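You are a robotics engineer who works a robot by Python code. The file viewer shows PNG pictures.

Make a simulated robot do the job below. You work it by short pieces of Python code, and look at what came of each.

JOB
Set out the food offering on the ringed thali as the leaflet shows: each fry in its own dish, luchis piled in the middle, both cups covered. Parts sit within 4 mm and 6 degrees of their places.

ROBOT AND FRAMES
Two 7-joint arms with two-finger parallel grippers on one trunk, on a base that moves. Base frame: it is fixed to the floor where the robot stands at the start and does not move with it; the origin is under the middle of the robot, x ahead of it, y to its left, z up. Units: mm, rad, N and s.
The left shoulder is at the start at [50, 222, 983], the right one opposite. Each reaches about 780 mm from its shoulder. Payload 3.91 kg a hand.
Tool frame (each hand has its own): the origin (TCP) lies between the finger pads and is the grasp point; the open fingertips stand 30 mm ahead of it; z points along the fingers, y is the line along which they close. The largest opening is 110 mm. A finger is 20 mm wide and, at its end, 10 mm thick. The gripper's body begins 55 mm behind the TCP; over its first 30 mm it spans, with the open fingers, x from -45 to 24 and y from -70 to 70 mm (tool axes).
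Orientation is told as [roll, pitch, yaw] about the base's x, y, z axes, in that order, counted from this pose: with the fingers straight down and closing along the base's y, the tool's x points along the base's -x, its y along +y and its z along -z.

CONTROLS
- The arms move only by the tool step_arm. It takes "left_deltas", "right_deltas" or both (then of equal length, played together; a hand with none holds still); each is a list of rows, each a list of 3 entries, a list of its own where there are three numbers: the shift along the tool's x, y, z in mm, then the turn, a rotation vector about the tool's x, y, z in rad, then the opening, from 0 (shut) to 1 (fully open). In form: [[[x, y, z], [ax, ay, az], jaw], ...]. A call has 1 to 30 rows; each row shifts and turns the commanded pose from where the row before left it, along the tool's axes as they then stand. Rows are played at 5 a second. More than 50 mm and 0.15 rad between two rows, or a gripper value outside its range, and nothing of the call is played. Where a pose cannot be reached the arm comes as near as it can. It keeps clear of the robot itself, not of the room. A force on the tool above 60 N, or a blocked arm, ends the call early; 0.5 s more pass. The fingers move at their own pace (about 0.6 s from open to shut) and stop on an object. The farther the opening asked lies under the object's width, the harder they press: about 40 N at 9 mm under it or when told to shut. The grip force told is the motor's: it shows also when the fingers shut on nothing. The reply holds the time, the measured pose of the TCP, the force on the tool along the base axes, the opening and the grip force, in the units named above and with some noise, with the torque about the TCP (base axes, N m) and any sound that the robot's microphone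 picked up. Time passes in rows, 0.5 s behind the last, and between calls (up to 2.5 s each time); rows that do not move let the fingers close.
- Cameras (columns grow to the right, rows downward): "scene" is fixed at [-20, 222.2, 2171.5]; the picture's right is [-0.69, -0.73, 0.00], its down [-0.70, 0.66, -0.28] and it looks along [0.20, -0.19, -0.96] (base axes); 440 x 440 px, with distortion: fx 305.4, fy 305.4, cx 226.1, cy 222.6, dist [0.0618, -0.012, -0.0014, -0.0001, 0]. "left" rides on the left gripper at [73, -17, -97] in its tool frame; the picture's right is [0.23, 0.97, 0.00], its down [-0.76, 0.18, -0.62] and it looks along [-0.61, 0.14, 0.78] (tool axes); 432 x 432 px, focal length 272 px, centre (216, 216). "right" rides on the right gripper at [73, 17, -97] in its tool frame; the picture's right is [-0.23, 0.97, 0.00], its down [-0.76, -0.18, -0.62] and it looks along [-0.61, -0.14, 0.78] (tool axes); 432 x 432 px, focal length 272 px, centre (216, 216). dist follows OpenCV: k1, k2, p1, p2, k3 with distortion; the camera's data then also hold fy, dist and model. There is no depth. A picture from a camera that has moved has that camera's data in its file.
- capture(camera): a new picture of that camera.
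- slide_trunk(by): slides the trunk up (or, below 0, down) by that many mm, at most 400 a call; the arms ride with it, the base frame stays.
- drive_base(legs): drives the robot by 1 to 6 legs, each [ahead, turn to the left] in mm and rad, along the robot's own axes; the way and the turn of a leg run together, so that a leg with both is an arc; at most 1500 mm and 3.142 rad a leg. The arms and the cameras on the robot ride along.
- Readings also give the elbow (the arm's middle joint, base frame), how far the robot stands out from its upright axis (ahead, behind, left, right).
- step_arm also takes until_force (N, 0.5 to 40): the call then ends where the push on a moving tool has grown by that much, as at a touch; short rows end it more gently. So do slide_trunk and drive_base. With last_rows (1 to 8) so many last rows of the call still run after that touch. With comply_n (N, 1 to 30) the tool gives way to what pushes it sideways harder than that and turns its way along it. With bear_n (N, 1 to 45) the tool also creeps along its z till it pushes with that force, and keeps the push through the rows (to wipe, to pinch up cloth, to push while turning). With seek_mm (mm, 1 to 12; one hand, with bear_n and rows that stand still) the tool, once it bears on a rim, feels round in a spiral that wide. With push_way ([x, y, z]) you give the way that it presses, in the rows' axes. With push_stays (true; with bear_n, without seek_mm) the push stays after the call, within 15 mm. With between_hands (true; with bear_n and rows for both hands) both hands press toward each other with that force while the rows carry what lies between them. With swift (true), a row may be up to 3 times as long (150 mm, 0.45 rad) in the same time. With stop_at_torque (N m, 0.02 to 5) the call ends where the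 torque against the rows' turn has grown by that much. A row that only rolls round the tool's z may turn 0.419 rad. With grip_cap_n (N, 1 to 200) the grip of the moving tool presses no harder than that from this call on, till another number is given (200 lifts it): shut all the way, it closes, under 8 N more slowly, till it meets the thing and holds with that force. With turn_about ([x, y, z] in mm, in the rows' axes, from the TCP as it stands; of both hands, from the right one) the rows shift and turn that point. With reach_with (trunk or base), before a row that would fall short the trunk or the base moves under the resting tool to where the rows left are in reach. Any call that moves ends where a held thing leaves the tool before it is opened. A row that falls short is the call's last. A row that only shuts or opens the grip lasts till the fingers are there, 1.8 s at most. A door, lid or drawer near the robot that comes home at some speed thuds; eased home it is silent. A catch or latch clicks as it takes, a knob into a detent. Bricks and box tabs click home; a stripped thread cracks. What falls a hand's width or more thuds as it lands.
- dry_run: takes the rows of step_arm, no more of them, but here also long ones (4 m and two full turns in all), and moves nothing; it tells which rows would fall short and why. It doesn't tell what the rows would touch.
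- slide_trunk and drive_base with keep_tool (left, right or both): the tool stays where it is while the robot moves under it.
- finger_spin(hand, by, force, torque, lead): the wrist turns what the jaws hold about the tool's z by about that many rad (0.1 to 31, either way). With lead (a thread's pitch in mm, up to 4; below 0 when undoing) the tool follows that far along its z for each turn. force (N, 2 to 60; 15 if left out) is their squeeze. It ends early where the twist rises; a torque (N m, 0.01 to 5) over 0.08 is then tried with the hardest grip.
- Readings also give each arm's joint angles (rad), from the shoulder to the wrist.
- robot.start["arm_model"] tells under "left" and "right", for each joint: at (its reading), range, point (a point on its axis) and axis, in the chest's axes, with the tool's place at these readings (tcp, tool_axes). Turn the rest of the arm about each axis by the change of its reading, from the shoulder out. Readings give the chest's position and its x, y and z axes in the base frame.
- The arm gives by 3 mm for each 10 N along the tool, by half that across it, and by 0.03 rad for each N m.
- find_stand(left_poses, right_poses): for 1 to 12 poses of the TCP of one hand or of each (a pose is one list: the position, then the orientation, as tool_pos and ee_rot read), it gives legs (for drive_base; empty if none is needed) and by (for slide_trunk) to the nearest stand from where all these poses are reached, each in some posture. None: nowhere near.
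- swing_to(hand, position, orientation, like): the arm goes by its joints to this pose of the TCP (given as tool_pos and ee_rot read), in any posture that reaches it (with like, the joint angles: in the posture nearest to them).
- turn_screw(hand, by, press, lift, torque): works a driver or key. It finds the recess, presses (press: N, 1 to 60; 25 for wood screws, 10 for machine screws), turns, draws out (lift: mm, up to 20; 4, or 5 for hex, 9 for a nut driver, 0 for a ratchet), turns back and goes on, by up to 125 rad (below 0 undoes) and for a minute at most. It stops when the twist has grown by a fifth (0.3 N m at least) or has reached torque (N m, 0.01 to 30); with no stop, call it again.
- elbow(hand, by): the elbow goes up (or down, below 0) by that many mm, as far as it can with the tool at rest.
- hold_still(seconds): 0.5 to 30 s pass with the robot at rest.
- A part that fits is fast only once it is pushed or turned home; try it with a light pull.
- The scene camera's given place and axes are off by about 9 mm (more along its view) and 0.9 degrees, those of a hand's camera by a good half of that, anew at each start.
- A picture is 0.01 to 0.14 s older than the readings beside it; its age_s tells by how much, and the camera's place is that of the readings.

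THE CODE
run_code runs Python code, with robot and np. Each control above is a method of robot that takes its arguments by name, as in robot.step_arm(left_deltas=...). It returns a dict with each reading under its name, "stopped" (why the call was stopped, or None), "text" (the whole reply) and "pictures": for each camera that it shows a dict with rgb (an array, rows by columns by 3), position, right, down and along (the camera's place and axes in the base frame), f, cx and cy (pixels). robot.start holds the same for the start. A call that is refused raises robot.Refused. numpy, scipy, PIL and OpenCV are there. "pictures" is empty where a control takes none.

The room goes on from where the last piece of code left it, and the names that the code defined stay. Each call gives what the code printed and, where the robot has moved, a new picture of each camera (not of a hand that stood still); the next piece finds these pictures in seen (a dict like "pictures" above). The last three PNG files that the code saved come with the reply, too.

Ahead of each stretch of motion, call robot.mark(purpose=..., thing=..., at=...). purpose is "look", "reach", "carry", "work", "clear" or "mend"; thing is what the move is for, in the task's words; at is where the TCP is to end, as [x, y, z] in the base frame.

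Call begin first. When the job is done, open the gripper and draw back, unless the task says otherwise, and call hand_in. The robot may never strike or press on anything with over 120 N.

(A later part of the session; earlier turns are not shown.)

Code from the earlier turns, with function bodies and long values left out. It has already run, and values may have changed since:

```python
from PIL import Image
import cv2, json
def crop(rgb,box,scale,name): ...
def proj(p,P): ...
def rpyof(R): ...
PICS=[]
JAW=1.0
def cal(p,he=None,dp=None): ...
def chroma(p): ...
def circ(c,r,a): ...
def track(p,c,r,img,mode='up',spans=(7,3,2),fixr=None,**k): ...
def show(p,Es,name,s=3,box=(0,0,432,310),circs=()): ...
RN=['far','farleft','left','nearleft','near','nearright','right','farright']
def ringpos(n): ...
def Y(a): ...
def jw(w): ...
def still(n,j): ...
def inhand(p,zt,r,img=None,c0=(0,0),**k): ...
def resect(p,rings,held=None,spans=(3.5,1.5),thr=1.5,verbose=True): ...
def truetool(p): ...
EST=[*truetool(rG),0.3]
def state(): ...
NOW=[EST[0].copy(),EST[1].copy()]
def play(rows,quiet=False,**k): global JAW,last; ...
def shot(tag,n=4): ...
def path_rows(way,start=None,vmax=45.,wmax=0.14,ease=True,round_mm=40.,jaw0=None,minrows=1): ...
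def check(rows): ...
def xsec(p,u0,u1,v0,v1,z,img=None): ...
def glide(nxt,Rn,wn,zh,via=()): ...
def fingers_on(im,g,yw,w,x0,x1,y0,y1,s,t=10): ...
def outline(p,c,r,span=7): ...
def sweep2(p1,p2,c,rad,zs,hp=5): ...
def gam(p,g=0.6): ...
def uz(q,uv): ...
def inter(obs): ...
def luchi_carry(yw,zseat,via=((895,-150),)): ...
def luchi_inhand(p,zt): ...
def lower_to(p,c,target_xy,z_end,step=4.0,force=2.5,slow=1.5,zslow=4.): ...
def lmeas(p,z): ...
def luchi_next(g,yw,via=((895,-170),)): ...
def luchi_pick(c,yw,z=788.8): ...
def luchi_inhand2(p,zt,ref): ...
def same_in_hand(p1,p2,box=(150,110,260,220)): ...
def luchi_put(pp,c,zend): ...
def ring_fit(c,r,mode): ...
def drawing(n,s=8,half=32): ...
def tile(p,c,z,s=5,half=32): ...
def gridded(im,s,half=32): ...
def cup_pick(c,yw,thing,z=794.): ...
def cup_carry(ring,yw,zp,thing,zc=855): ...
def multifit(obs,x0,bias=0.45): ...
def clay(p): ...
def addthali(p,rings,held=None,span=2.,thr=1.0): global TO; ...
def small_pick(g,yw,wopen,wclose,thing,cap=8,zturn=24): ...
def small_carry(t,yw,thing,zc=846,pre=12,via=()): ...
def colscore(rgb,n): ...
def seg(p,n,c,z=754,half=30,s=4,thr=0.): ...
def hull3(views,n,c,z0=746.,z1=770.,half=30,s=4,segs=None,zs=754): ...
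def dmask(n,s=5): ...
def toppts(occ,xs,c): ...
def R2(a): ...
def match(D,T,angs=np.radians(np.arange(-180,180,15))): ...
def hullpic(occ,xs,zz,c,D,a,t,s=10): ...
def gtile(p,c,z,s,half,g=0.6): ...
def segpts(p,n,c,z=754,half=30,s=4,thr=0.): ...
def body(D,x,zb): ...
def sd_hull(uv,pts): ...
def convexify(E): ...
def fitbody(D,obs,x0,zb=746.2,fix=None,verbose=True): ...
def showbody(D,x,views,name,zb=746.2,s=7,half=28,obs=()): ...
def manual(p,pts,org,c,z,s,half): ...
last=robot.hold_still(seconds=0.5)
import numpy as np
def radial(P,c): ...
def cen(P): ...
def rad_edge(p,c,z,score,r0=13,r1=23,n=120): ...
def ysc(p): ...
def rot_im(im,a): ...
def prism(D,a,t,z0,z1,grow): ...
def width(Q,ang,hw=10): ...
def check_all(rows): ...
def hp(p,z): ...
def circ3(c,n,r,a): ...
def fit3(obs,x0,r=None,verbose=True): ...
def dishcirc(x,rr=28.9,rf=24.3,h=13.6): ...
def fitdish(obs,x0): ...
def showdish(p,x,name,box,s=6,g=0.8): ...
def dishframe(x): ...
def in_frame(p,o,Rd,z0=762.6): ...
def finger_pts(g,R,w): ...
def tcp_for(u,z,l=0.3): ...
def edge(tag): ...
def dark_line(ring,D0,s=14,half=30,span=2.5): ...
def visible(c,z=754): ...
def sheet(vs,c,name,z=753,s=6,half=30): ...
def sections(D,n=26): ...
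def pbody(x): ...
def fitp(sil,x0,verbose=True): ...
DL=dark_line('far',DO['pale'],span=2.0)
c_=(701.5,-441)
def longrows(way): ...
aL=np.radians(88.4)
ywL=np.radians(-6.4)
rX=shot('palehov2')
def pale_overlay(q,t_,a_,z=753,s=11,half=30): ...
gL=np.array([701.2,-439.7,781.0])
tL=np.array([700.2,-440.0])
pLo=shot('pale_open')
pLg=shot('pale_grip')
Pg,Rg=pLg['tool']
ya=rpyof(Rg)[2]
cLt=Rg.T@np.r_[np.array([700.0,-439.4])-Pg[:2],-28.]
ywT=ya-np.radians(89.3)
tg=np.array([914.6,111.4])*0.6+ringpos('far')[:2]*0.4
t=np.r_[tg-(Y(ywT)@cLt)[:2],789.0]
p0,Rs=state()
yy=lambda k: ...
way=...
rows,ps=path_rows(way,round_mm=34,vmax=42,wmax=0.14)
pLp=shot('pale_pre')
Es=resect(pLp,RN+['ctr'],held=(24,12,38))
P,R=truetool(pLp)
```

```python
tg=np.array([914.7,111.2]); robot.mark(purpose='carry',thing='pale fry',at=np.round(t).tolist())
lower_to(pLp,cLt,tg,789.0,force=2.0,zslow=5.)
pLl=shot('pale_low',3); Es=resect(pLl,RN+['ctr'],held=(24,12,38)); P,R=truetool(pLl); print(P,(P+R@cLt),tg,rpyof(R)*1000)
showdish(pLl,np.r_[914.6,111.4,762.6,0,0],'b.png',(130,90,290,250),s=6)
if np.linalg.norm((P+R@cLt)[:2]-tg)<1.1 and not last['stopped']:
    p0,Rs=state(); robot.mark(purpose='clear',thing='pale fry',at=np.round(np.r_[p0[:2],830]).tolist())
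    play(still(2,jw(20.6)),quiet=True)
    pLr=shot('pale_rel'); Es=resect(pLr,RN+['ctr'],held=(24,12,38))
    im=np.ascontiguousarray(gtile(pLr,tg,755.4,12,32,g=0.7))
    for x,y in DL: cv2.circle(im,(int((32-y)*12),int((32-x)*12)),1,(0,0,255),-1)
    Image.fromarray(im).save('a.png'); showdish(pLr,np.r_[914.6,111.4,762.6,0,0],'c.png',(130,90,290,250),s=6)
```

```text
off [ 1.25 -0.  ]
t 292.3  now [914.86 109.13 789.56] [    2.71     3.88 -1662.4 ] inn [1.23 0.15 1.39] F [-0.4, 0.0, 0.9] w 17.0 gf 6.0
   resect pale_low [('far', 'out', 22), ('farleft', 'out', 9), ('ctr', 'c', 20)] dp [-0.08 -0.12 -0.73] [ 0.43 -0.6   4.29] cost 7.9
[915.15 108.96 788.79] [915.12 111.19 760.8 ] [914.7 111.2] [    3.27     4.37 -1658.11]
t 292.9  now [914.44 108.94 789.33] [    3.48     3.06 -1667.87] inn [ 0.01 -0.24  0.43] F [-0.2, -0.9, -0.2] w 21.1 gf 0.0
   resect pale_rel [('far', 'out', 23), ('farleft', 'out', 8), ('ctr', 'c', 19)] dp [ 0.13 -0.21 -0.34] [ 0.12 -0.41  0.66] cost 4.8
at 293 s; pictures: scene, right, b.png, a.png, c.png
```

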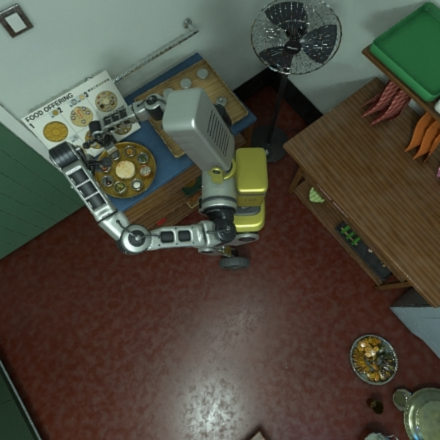

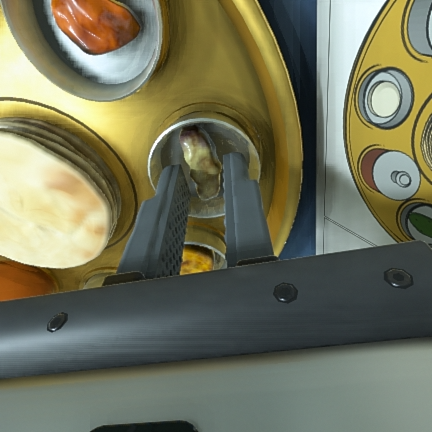

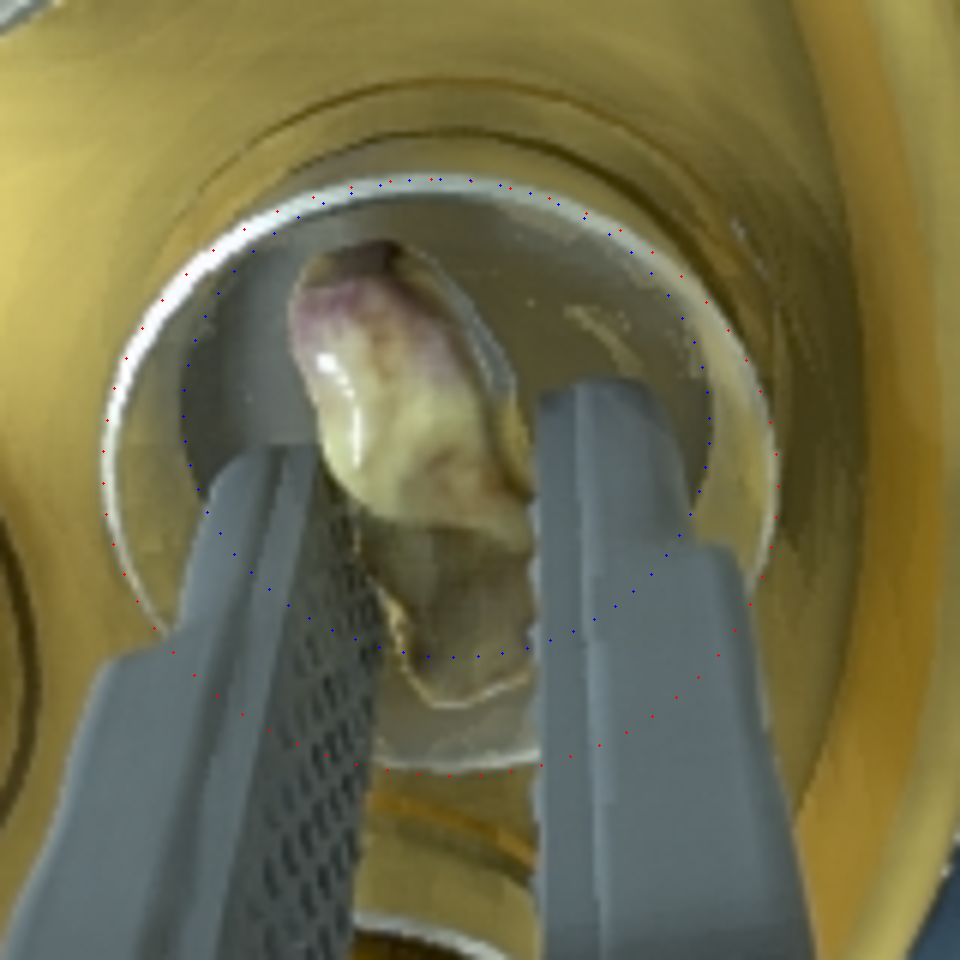

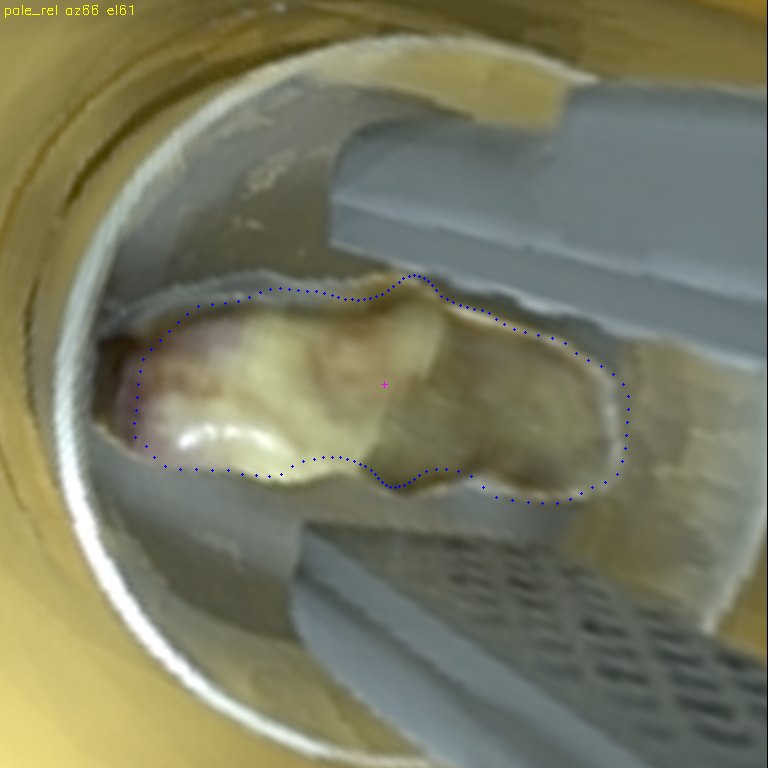

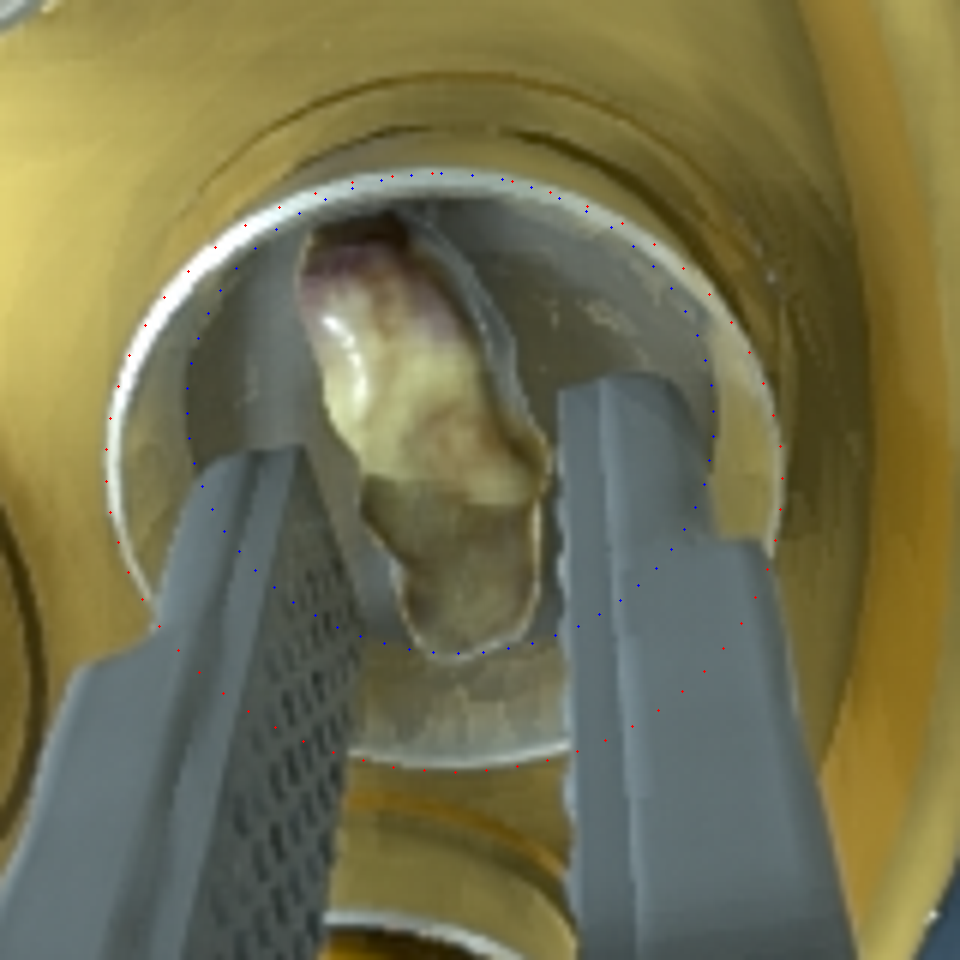

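```python
p0,Rs=state(); robot.mark(purpose='clear',thing='pale fry',at=np.round(np.r_[p0[:2],832]).tolist())
rows,_=path_rows([(np.r_[p0[:2],803],Rs,JAW),(np.r_[p0[:2]+[-4,-6],832],Rs,jw(42))],vmax=22,round_mm=5); print([(round(r[0][2],1),round(r[2]*110)) for r in rows]); play(rows)
pLu=shot('pale_up'); Es=resect(pLu,RN+['ctr'])
im=np.ascontiguousarray(gtile(pLu,tg,755.4,10,36,g=0.7))
for x,y in DL: cv2.circle(im,(int((36-y)*10),int((36-x)*10)),1,(0,0,255),-1)
Image.fromarray(np.hstack([im,showdish(pLu,np.r_[914.6,111.4,762.6,0,0],None,(145,75,265,195),s=6)])).save('a.png')
cA=(806,-305); cB=(776.5,-501.8)
va=visible(cA,760); vb=visible(cB,760); print([p['tag'] for p in va],[p['tag'] for p in vb])
def rawsheet(vs,c,name,z=762):
    ims=[]
    for p in vs[:8]:
        q=cal(p); u,v=proj(q,np.r_[c,z]); d=np.linalg.norm(np.r_[c,z]-q['position']); h=272*40/((np.r_[c,z]-q['position'])@q['along'])
        M=np.array([[h/180,0,u-h],[0,h/180,v-h]]); im=cv2.warpAffine(gam(p,0.7),M,(360,360),flags=cv2.INTER_CUBIC|cv2.WARP_INVERSE_MAP)
        e=q['position']-np.r_[c,z]; cv2.putText(im,'%s el%.0f'%(p['tag'],np.degrees(np.arcsin(e[2]/d))),(3,14),0,.5,(255,255,0)); ims.append(im)
    ims+=[np.zeros_like(ims[0])]*(8-len(ims)); Image.fromarray(np.vstack([np.hstack(ims[:4]),np.hstack(ims[4:])])).save(name)
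rawsheet(va,cA,'b.png'); rawsheet(vb,cB,'c.png')
```

```text
[(-6.5, 21), (-14.3, 26), (-12.4, 35), (-7.0, 40), (-2.7, 42)]
t 294.7  now [911.39 102.63 832.29] [    2.25     0.32 -1663.22] inn [ 1.6  -0.75  0.48] F [-0.5, -0.2, 0.6] w 42.4 gf 0.1
     q [1.297, 0.581, -1.452, 0.916, -1.733, 1.405, -0.307] elbow [785.8, -149.6, 1076.6] chest z 1140.6
   resect pale_up [('far', 'out', 18), ('farleft', 'out', 7), ('left', 'out', 7), ('nearright', 'out', 7), ('farright', 'out', 16), ('ctr', 'c', 27)] dp [ 0.28  0.46 -0.49] [-1.26  0.36  0.5 ] cost 10.5
['E', 'sweet_grip', 'sweet_open', 'K', 'S', 'cupgrip', 'D', 'T', 'K2', 'Q', 'redhov', 'C', 'V'] ['M', 'J', 'palehov', 'palehov2', 'purphov', 'R', 'I', 'r1']
at 295 s; pictures: scene, right, a.png, b.png, c.png
```

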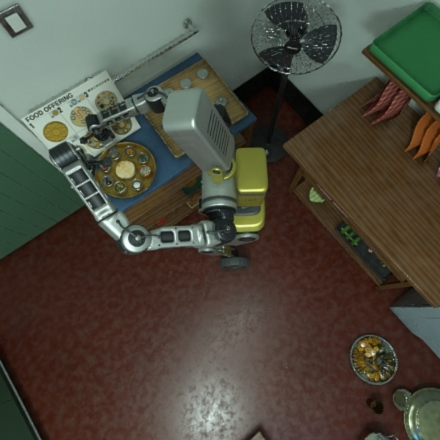

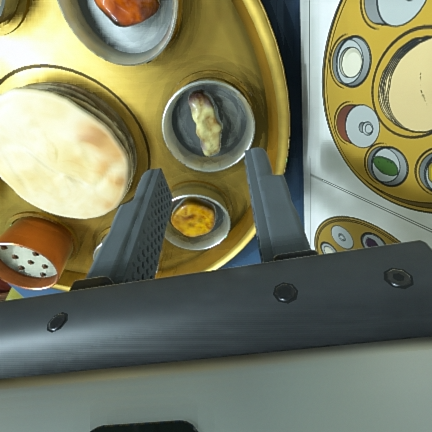

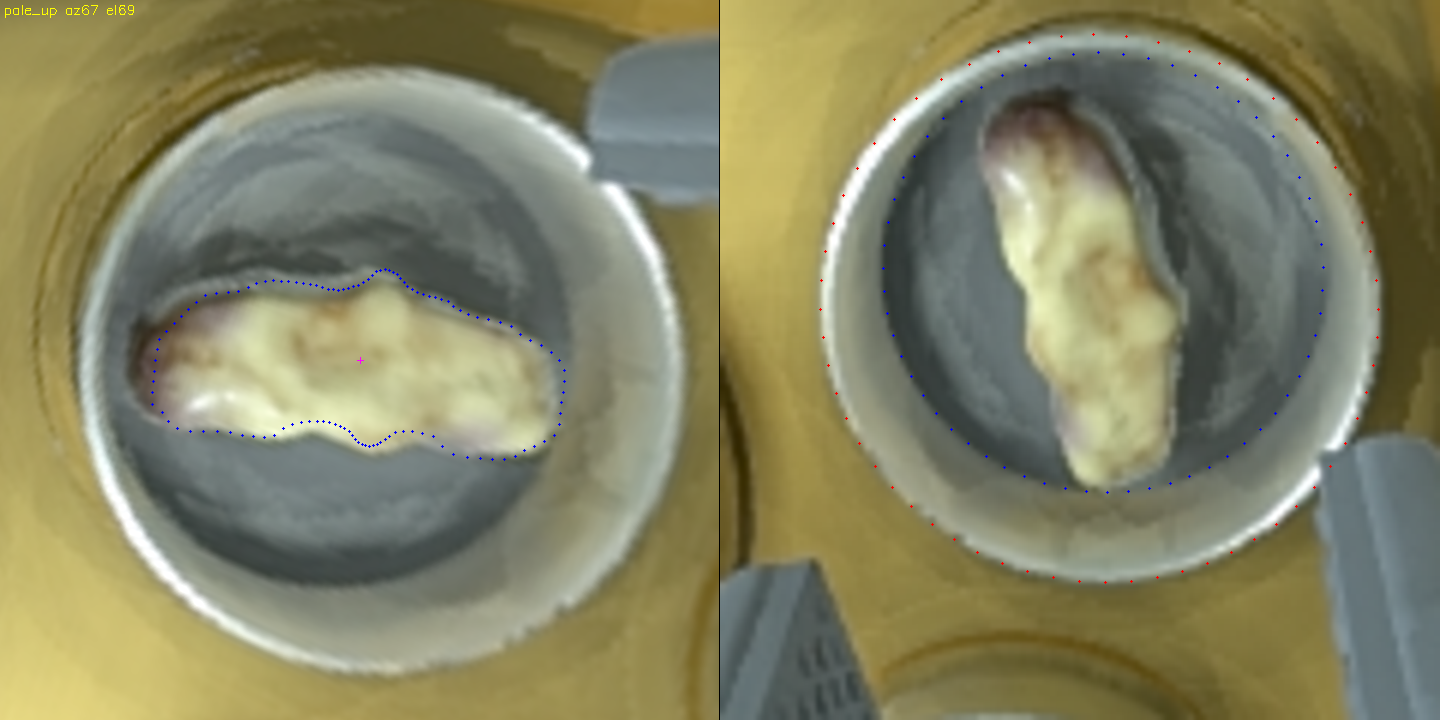

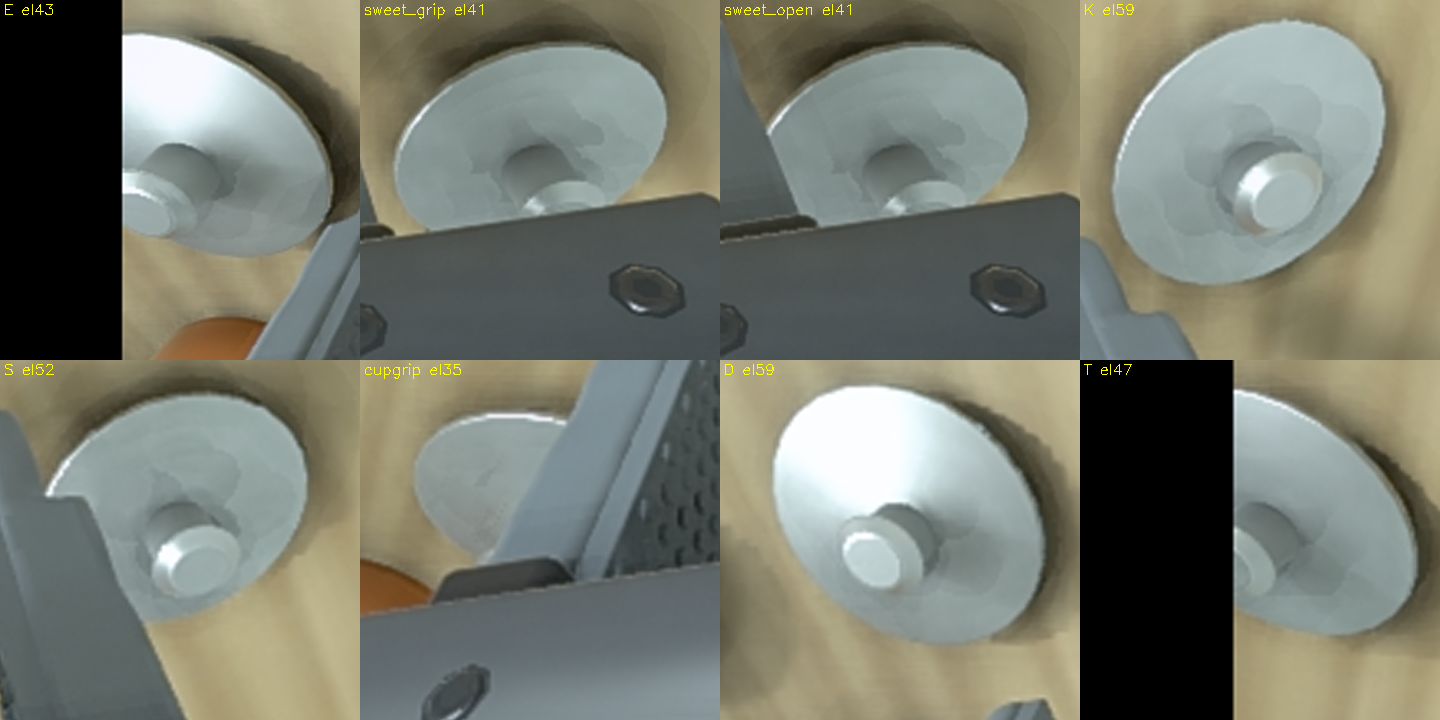

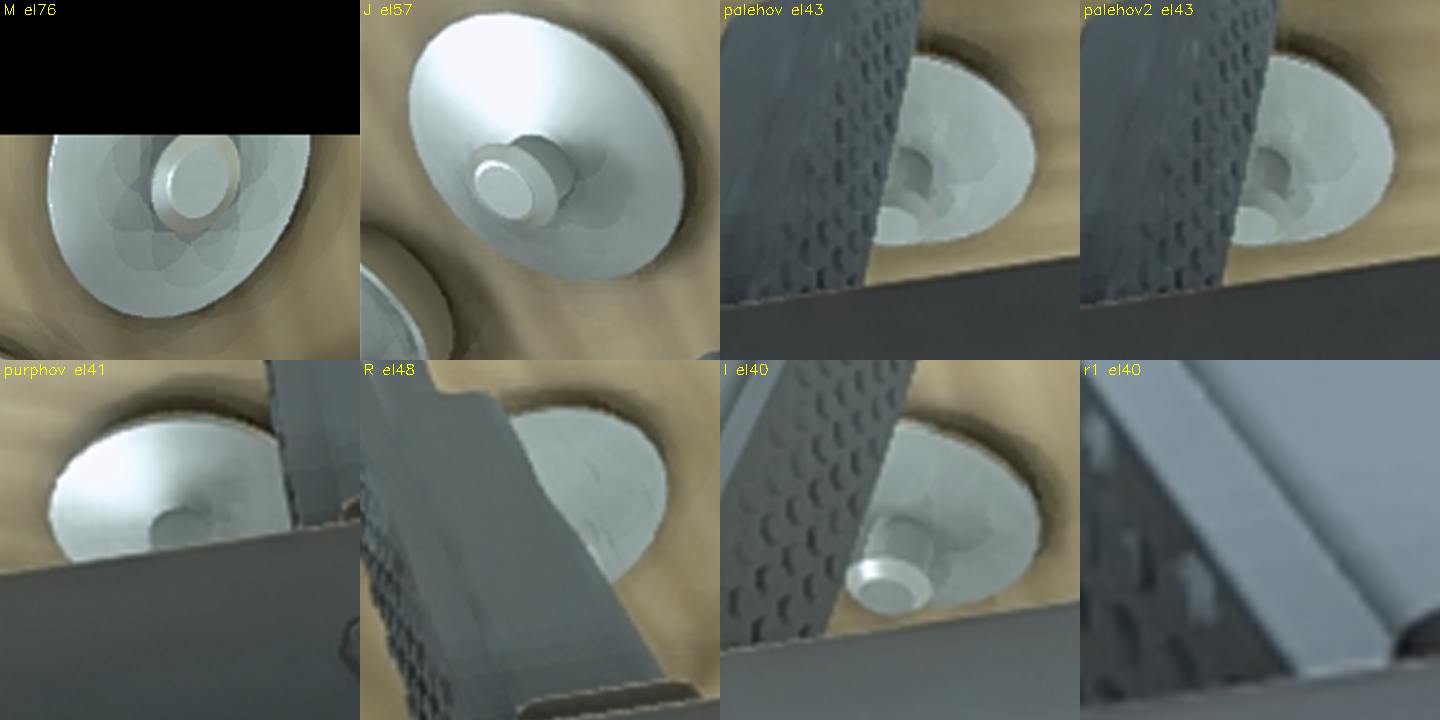

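```python
def lidfit(vs,c,z=752.5):
    obs=[]
    for p in vs:
        E,c2,r,e=track(p,np.r_[c,z],30,chroma(p),'up',spans=(5,2.5),thr=.02)
        print('  ',p['tag'],len(E),c2,'r %.2f e %.2f'%(r,e))
        if len(E)>25 and e<0.5: obs.append((p,E))
    x=multifit(obs,np.r_[c,z,30],bias=0.3); print(x); return x
xa=lidfit([va[i] for i in (3,4,6,8,2)],cA); xb=lidfit([vb[i] for i in (0,1,4,6,3)],cB)
def knob_overlay(p,c,rings,s=8,h=30):
    q=cal(p); u,v=proj(q,np.r_[c[:2],763]); hh=272*h/((np.r_[c[:2],763]-q['position'])@q['along']); k=hh/240
    im=cv2.warpAffine(gam(p,0.9),np.array([[k,0,u-hh],[0,k,v-hh]]),(480,480),flags=cv2.INTER_CUBIC|cv2.WARP_INVERSE_MAP)
    for (z,r),col in zip(rings,[(255,0,0),(0,160,0),(0,0,255),(255,0,255),(255,255,0)]):
        for a,b in proj(q,circ(np.r_[c[:2],z],r,np.linspace(0,6.283,40))): cv2.circle(im,(int((a-u+hh)/k),int((b-v+hh)/k)),1,col,-1)
    return im
rg=[(775,6),(771.5,9.7),(756,8),(xa[2],xa[3])]
Image.fromarray(np.vstack([np.hstack([knob_overlay(va[i],xa,rg) for i in (3,4,6)]),np.hstack([knob_overlay(vb[i],xb,rg) for i in (0,1,6)])])).save('a.png')
```

```text
K 53 [ 805.86 -305.23  752.5 ] r 30.42 e 0.09
   S 28 [ 806.12 -305.18  752.5 ] r 30.57 e 0.01
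   D 72 [ 805.03 -304.8   752.5 ] r 30.27 e 0.11
   K2 72 [ 805.66 -305.08  752.5 ] r 30.25 e 0.20
   sweet_open 25 [ 805.17 -305.92  752.5 ] r 31.21 e 0.06
[ 805.73 -304.74  753.22   30.07]
   M 41 [ 777.67 -502.4   752.5 ] r 30.45 e 0.07
   J 72 [ 775.68 -499.92  752.5 ] r 30.15 e 0.18
   purphov 28 [ 774.6  -502.82  752.5 ] r 31.22 e 0.10
   I 15 [ 775.7  -504.87  752.5 ] r 29.65 e 0.10
   palehov2 21 [ 777.3  -503.46  752.5 ] r 30.98 e 0.11
[ 777.45 -501.41  755.05   29.96]
at 295 s; pictures: a.png
```

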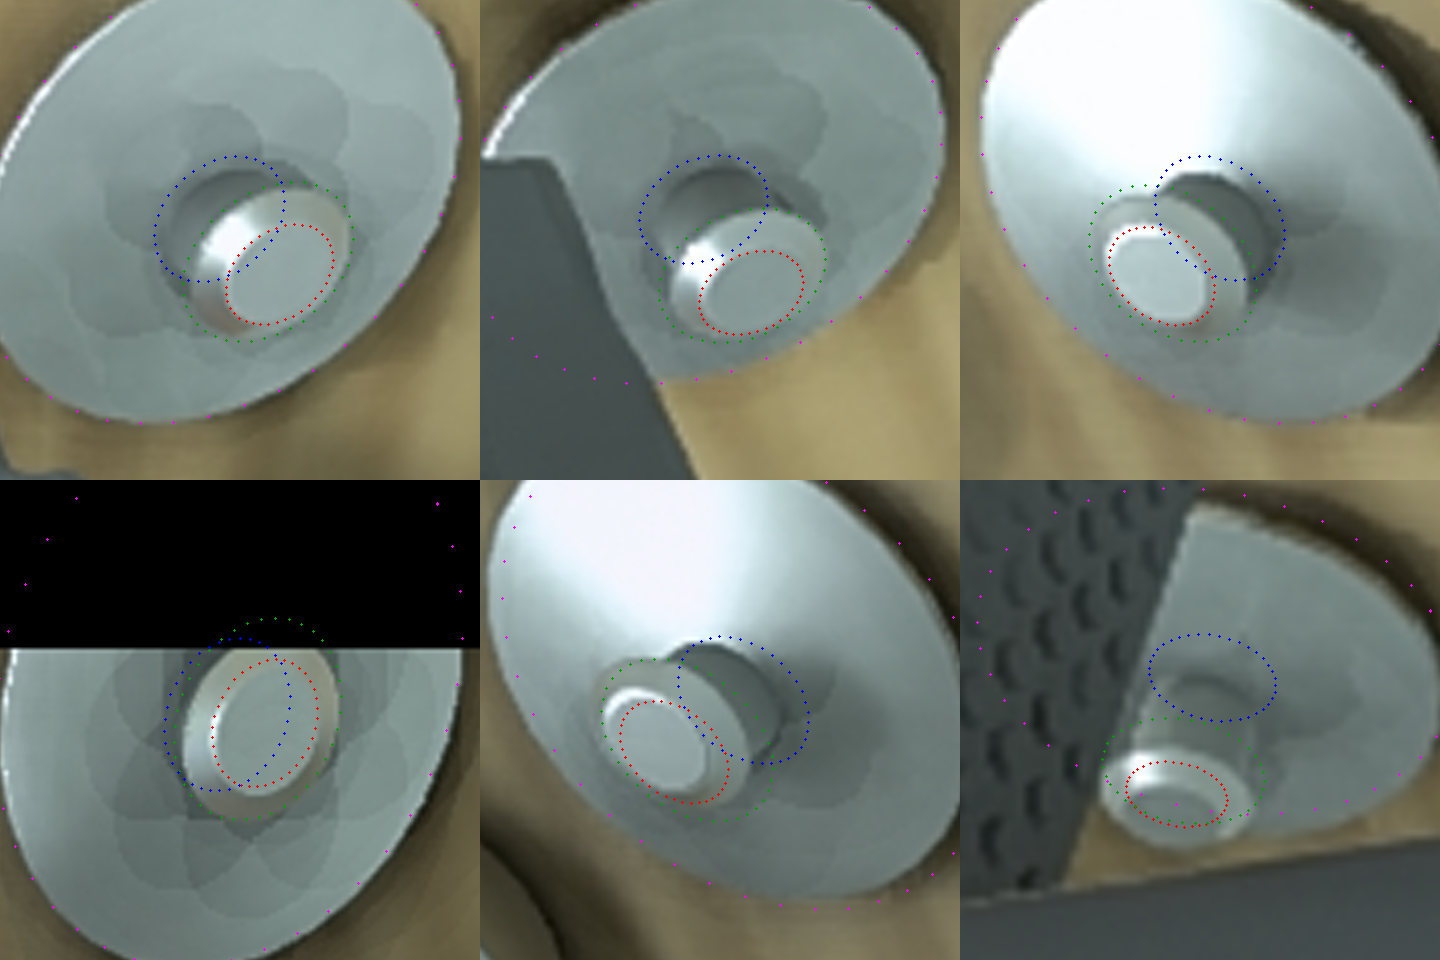

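```python
PT={p.get('tag'):p for p in PICS}
def cupviews(c,z=780):
    return [p for p in visible(c,z) if 'dp' in p and np.any(p['dp']!=0)]
vS=cupviews((748.1,201.4)); vC=cupviews((733,55.5)); print([p['tag'] for p in vS]); print([p['tag'] for p in vC])
def cuptile(p,c,rs,s=7,half=36,z=780):
    im=np.ascontiguousarray(gtile(p,c,z,s,half,g=0.8))
    for r in rs:
        for a in np.linspace(0,6.283,60): cv2.circle(im,(int((half-r*np.sin(a))*s),int((half-r*np.cos(a))*s)),1,(255,0,255),-1)
    return im
ims=[cuptile(PT[k],(748.1,201.4),(29.2,27)) for k in ('purple_pre','purple_rel','up100')]+[cuptile(PT[k],(733,55.5),(29.2,27)) for k in ('nudge_end','green_chk','right_pre2')]
Image.fromarray(np.vstack([np.hstack(ims[:3]),np.hstack(ims[3:])])).save('a.png')
gA=np.array([805.7,-304.8,791.]); ywA=-1.66
p0,Rs=state()
rows,ps=path_rows([(np.array([880,20,850.]),Y(ywA),jw(42)),(np.array([812,-280,850.]),Y(ywA),jw(40)),(np.r_[gA[:2],832],Y(ywA),jw(40))],round_mm=30,vmax=46); 
r2_,_=path_rows([(gA,Y(ywA),jw(40))],start=ps[-1],vmax=22); check_all(rows+r2_)
robot.mark(purpose='reach',thing='lid',at=np.round(gA).tolist()); play(rows)
hA=shot('lidAhov')
E,c2,r,e=track(hA,np.r_[gA[:2],753],30,chroma(hA),'up',spans=(5,2.5),thr=.02); print(len(E),c2,r,e)
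Image.fromarray(knob_overlay(hA,c2,[(775,6),(771,9.3),(757.5,7.3),(753,r)],h=36)).resize((800,800)).save('b.png')
```

```text
['purple_rel', 'purple_low', 'purple_pre', 'cupS_seat', 'nearleft_pre', 'near_seat', 'near_pre', 'left_seat', 'left_pre', 'lift4', 'r2']
['near_seat', 'near_pre', 'cupT_seat', 'G', 'nearright_pre', 'right_seat2', 'right_pre2', 'nudge_low2', 'nudge_end2', 'nudge_low', 'nudge_end', 'green_chk', 'nudge_pre', 'nudge_pre2', 'nudge_pre2', 'sweet_low', 'sweet_rel', 'V', 'sweet_pre', 'F', 'luchi_open', 'luchi_pre', 'luchi_open', 'luchi_open', 'luchi_pre', 'luchi_pre', 'luchi_pre', 'H', 'pale_up', 'r2']
t 298.2  now [ 804.83 -304.94  831.78] [   -2.04     0.93 -1660.75] inn [-1.46 -0.23 -0.37] F [0.1, 0.7, -0.7] w 42.4 gf 0.1
     q [1.04, 1.974, -1.66, 2.091, -1.682, 0.967, -0.503] elbow [658.2, -489.8, 1188.0] chest z 1137.8
61 [ 805.52 -304.78  753.  ] 30.15303263926456 0.09882337975922084
at 298 s; pictures: scene, right, a.png, b.png
```

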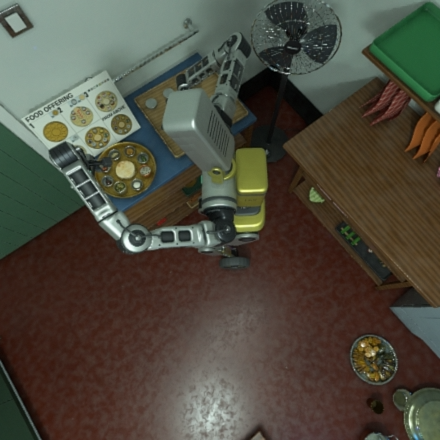

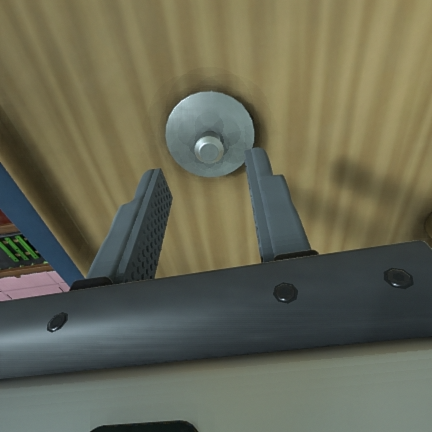

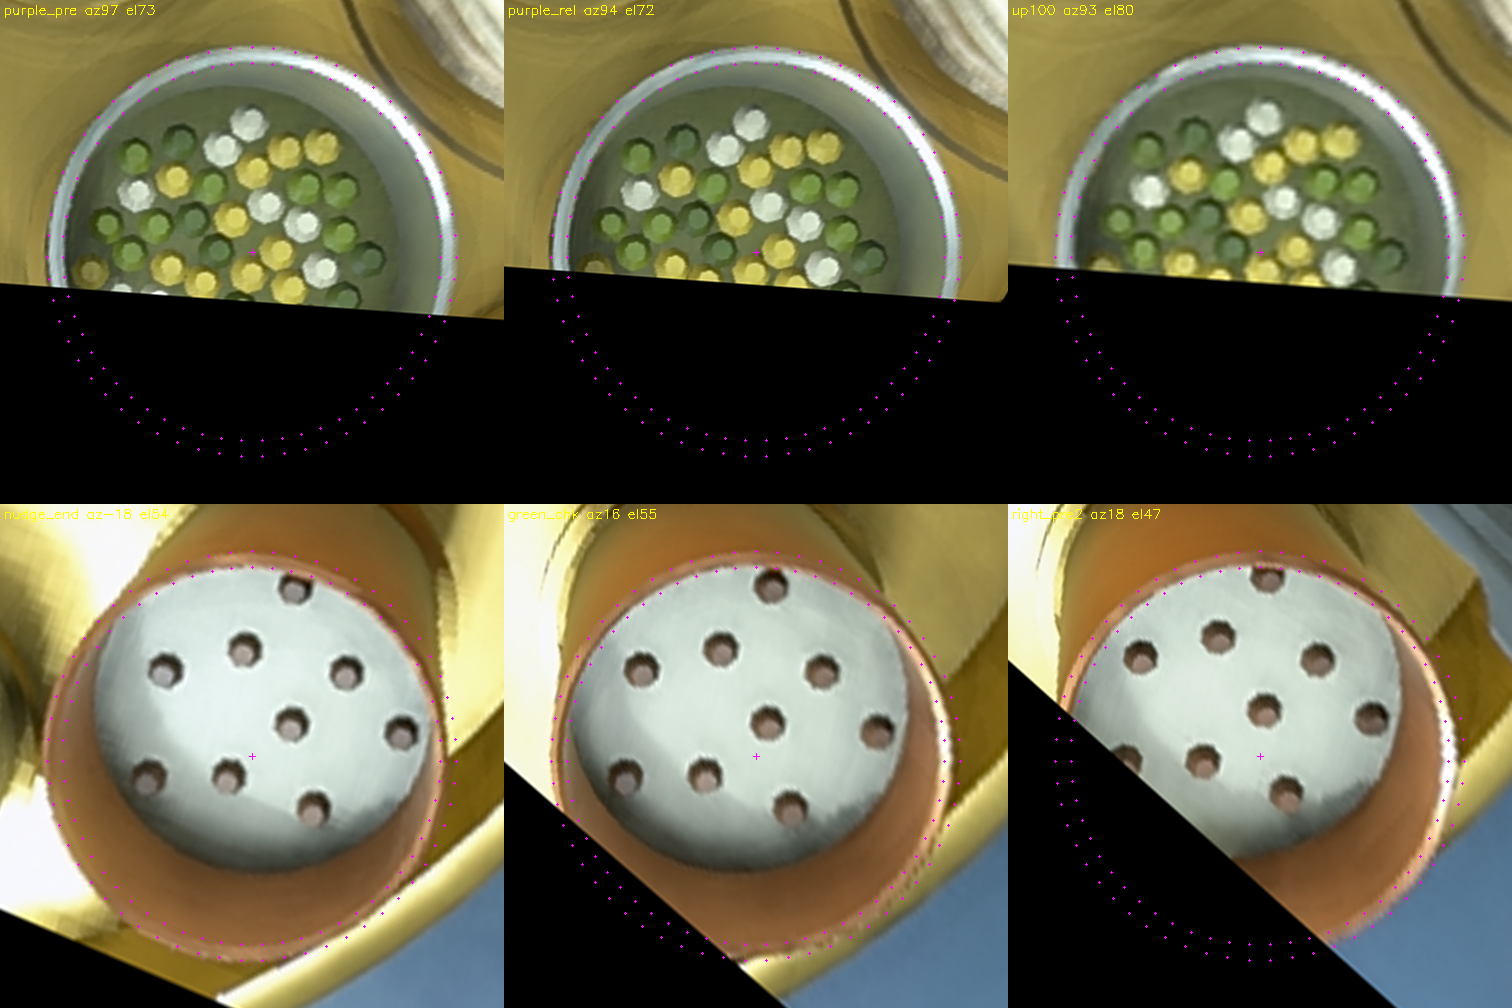

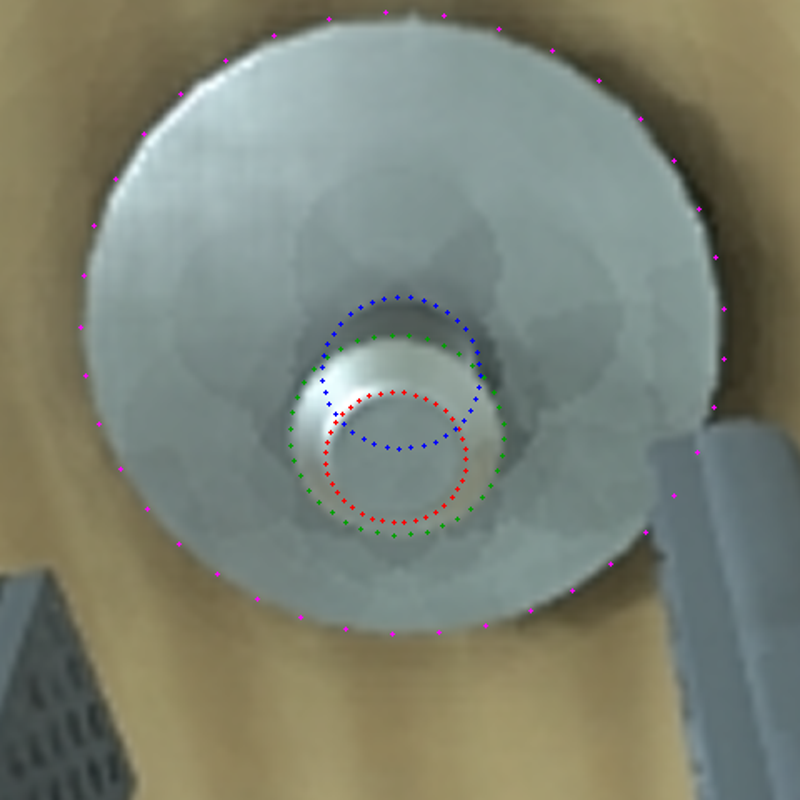

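```python
gA=np.array([805.7,-304.8,791.8])
pAo,pAg=small_pick(gA,ywA,32,0,'lid',cap=12)
Pg,Rg=pAg['tool']; zt=Pg[2]-753
print(inhand(pAo,pAo['tool'][0][2]-753,30.1,thr=.02,spans=(5,2)),inhand(pAg,zt,30.1,thr=.02,spans=(5,2)))
crop(gam(pAg,0.8),(130,60,290,240),5,'a.png')
```

```text
t 299.8  now [ 805.41 -304.79  791.49] [   -1.8      0.51 -1660.92] inn [-0.49  0.02 -0.52] F [0.6, 0.5, 0.4] w 32.0 gf 0.0
t 301.4  now [ 805.37 -304.82  791.5 ] [   -1.96     0.61 -1661.07] inn [-0.34 -0.04 -0.29] F [-0.7, 0.0, -0.8] w 16.8 gf 9.1
(array([ 0.44,  0.34, 38.49]), np.float64(30.105187165696922), np.float64(0.07738984135982108), 39) (array([ 0.49, -0.18, 38.5 ]), np.float64(30.143949536482182), np.float64(0.10429693360989667), 38)
at 301 s; pictures: scene, right, a.png
```

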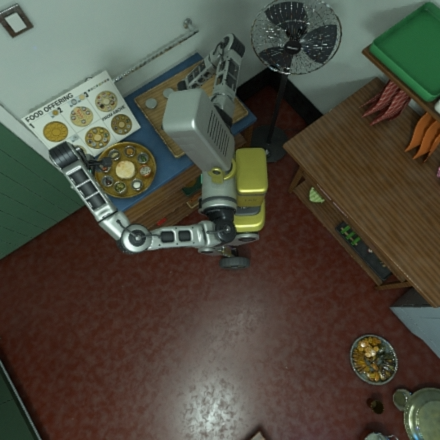

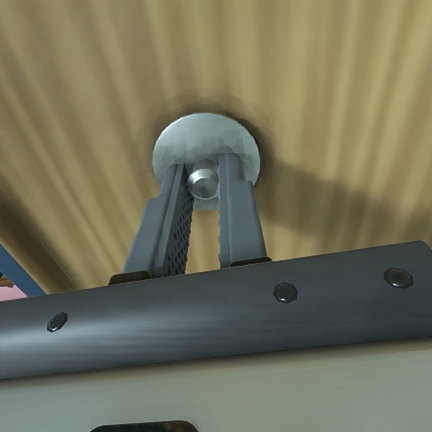

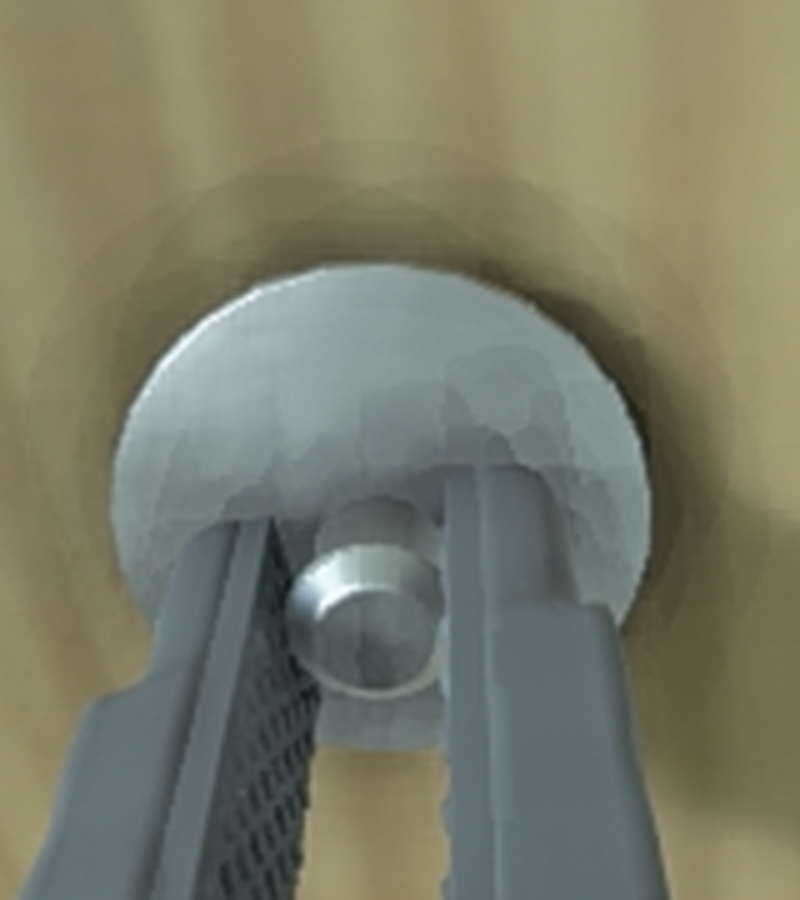

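```python
cAt=np.array([0.49,-0.18,38.5]); cS=np.array([748.3,201.45])
t=np.r_[cS-(Y(ywA)@cAt)[:2],819.5]
pAp,Es=None,None
robot.mark(purpose='carry',thing='lid',at=np.round(t).tolist())
p0,Rs=state()
rows,ps=path_rows([(np.r_[p0[:2],852],Rs,JAW),(np.r_[t[:2],858],Y(ywA),JAW),(np.r_[t[:2],834],Y(ywA),JAW)],round_mm=30,vmax=42); check(rows); play(rows)
pAp=shot('lidA_pre'); Es=resect(pAp,RN+['ctr'],held=(31,16,46))
P,R=truetool(pAp); print(P,rpyof(R)*1000, inhand(pAp,38.5,30.1,thr=.01,spans=(2,1.5)))
show(pAp,Es,'a.png',circs=[(np.r_[cS,780],29.2),(P+R@cAt,30.1)])
crop(np.hstack([gam(pAg,0.8)[70:230,140:280],gam(pAp,0.8)[70:230,140:280]]),(0,0,280,160),5,'b.png')
```

```text
t 305.3  now [747.92 201.51 834.4 ] [   -0.04     0.99 -1661.14] inn [-0.86  0.94  0.66] F [-0.1, 0.1, -0.1] w 16.8 gf 8.8
     q [1.272, 0.33, -1.452, 1.138, -1.836, 1.468, 0.161] elbow [749.6, -82.2, 1061.7] chest z 1142.3
   resect lidA_pre [('far', 'out', 12), ('farleft', 'out', 20), ('left', 'out', 11), ('nearleft', 'out', 23), ('farright', 'out', 10), ('ctr', 'c', 22)] dp [0.12 0.58 0.6 ] [ 0.48 -0.5  -1.08] cost 5.5
[748.01 202.16 834.95] [    0.42     1.51 -1662.21] (array([ 0.52, -0.42, 38.5 ]), np.float64(29.999050836852415), np.float64(0.07450584345290956), 32)
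at 305 s; pictures: scene, right, a.png, b.png
```

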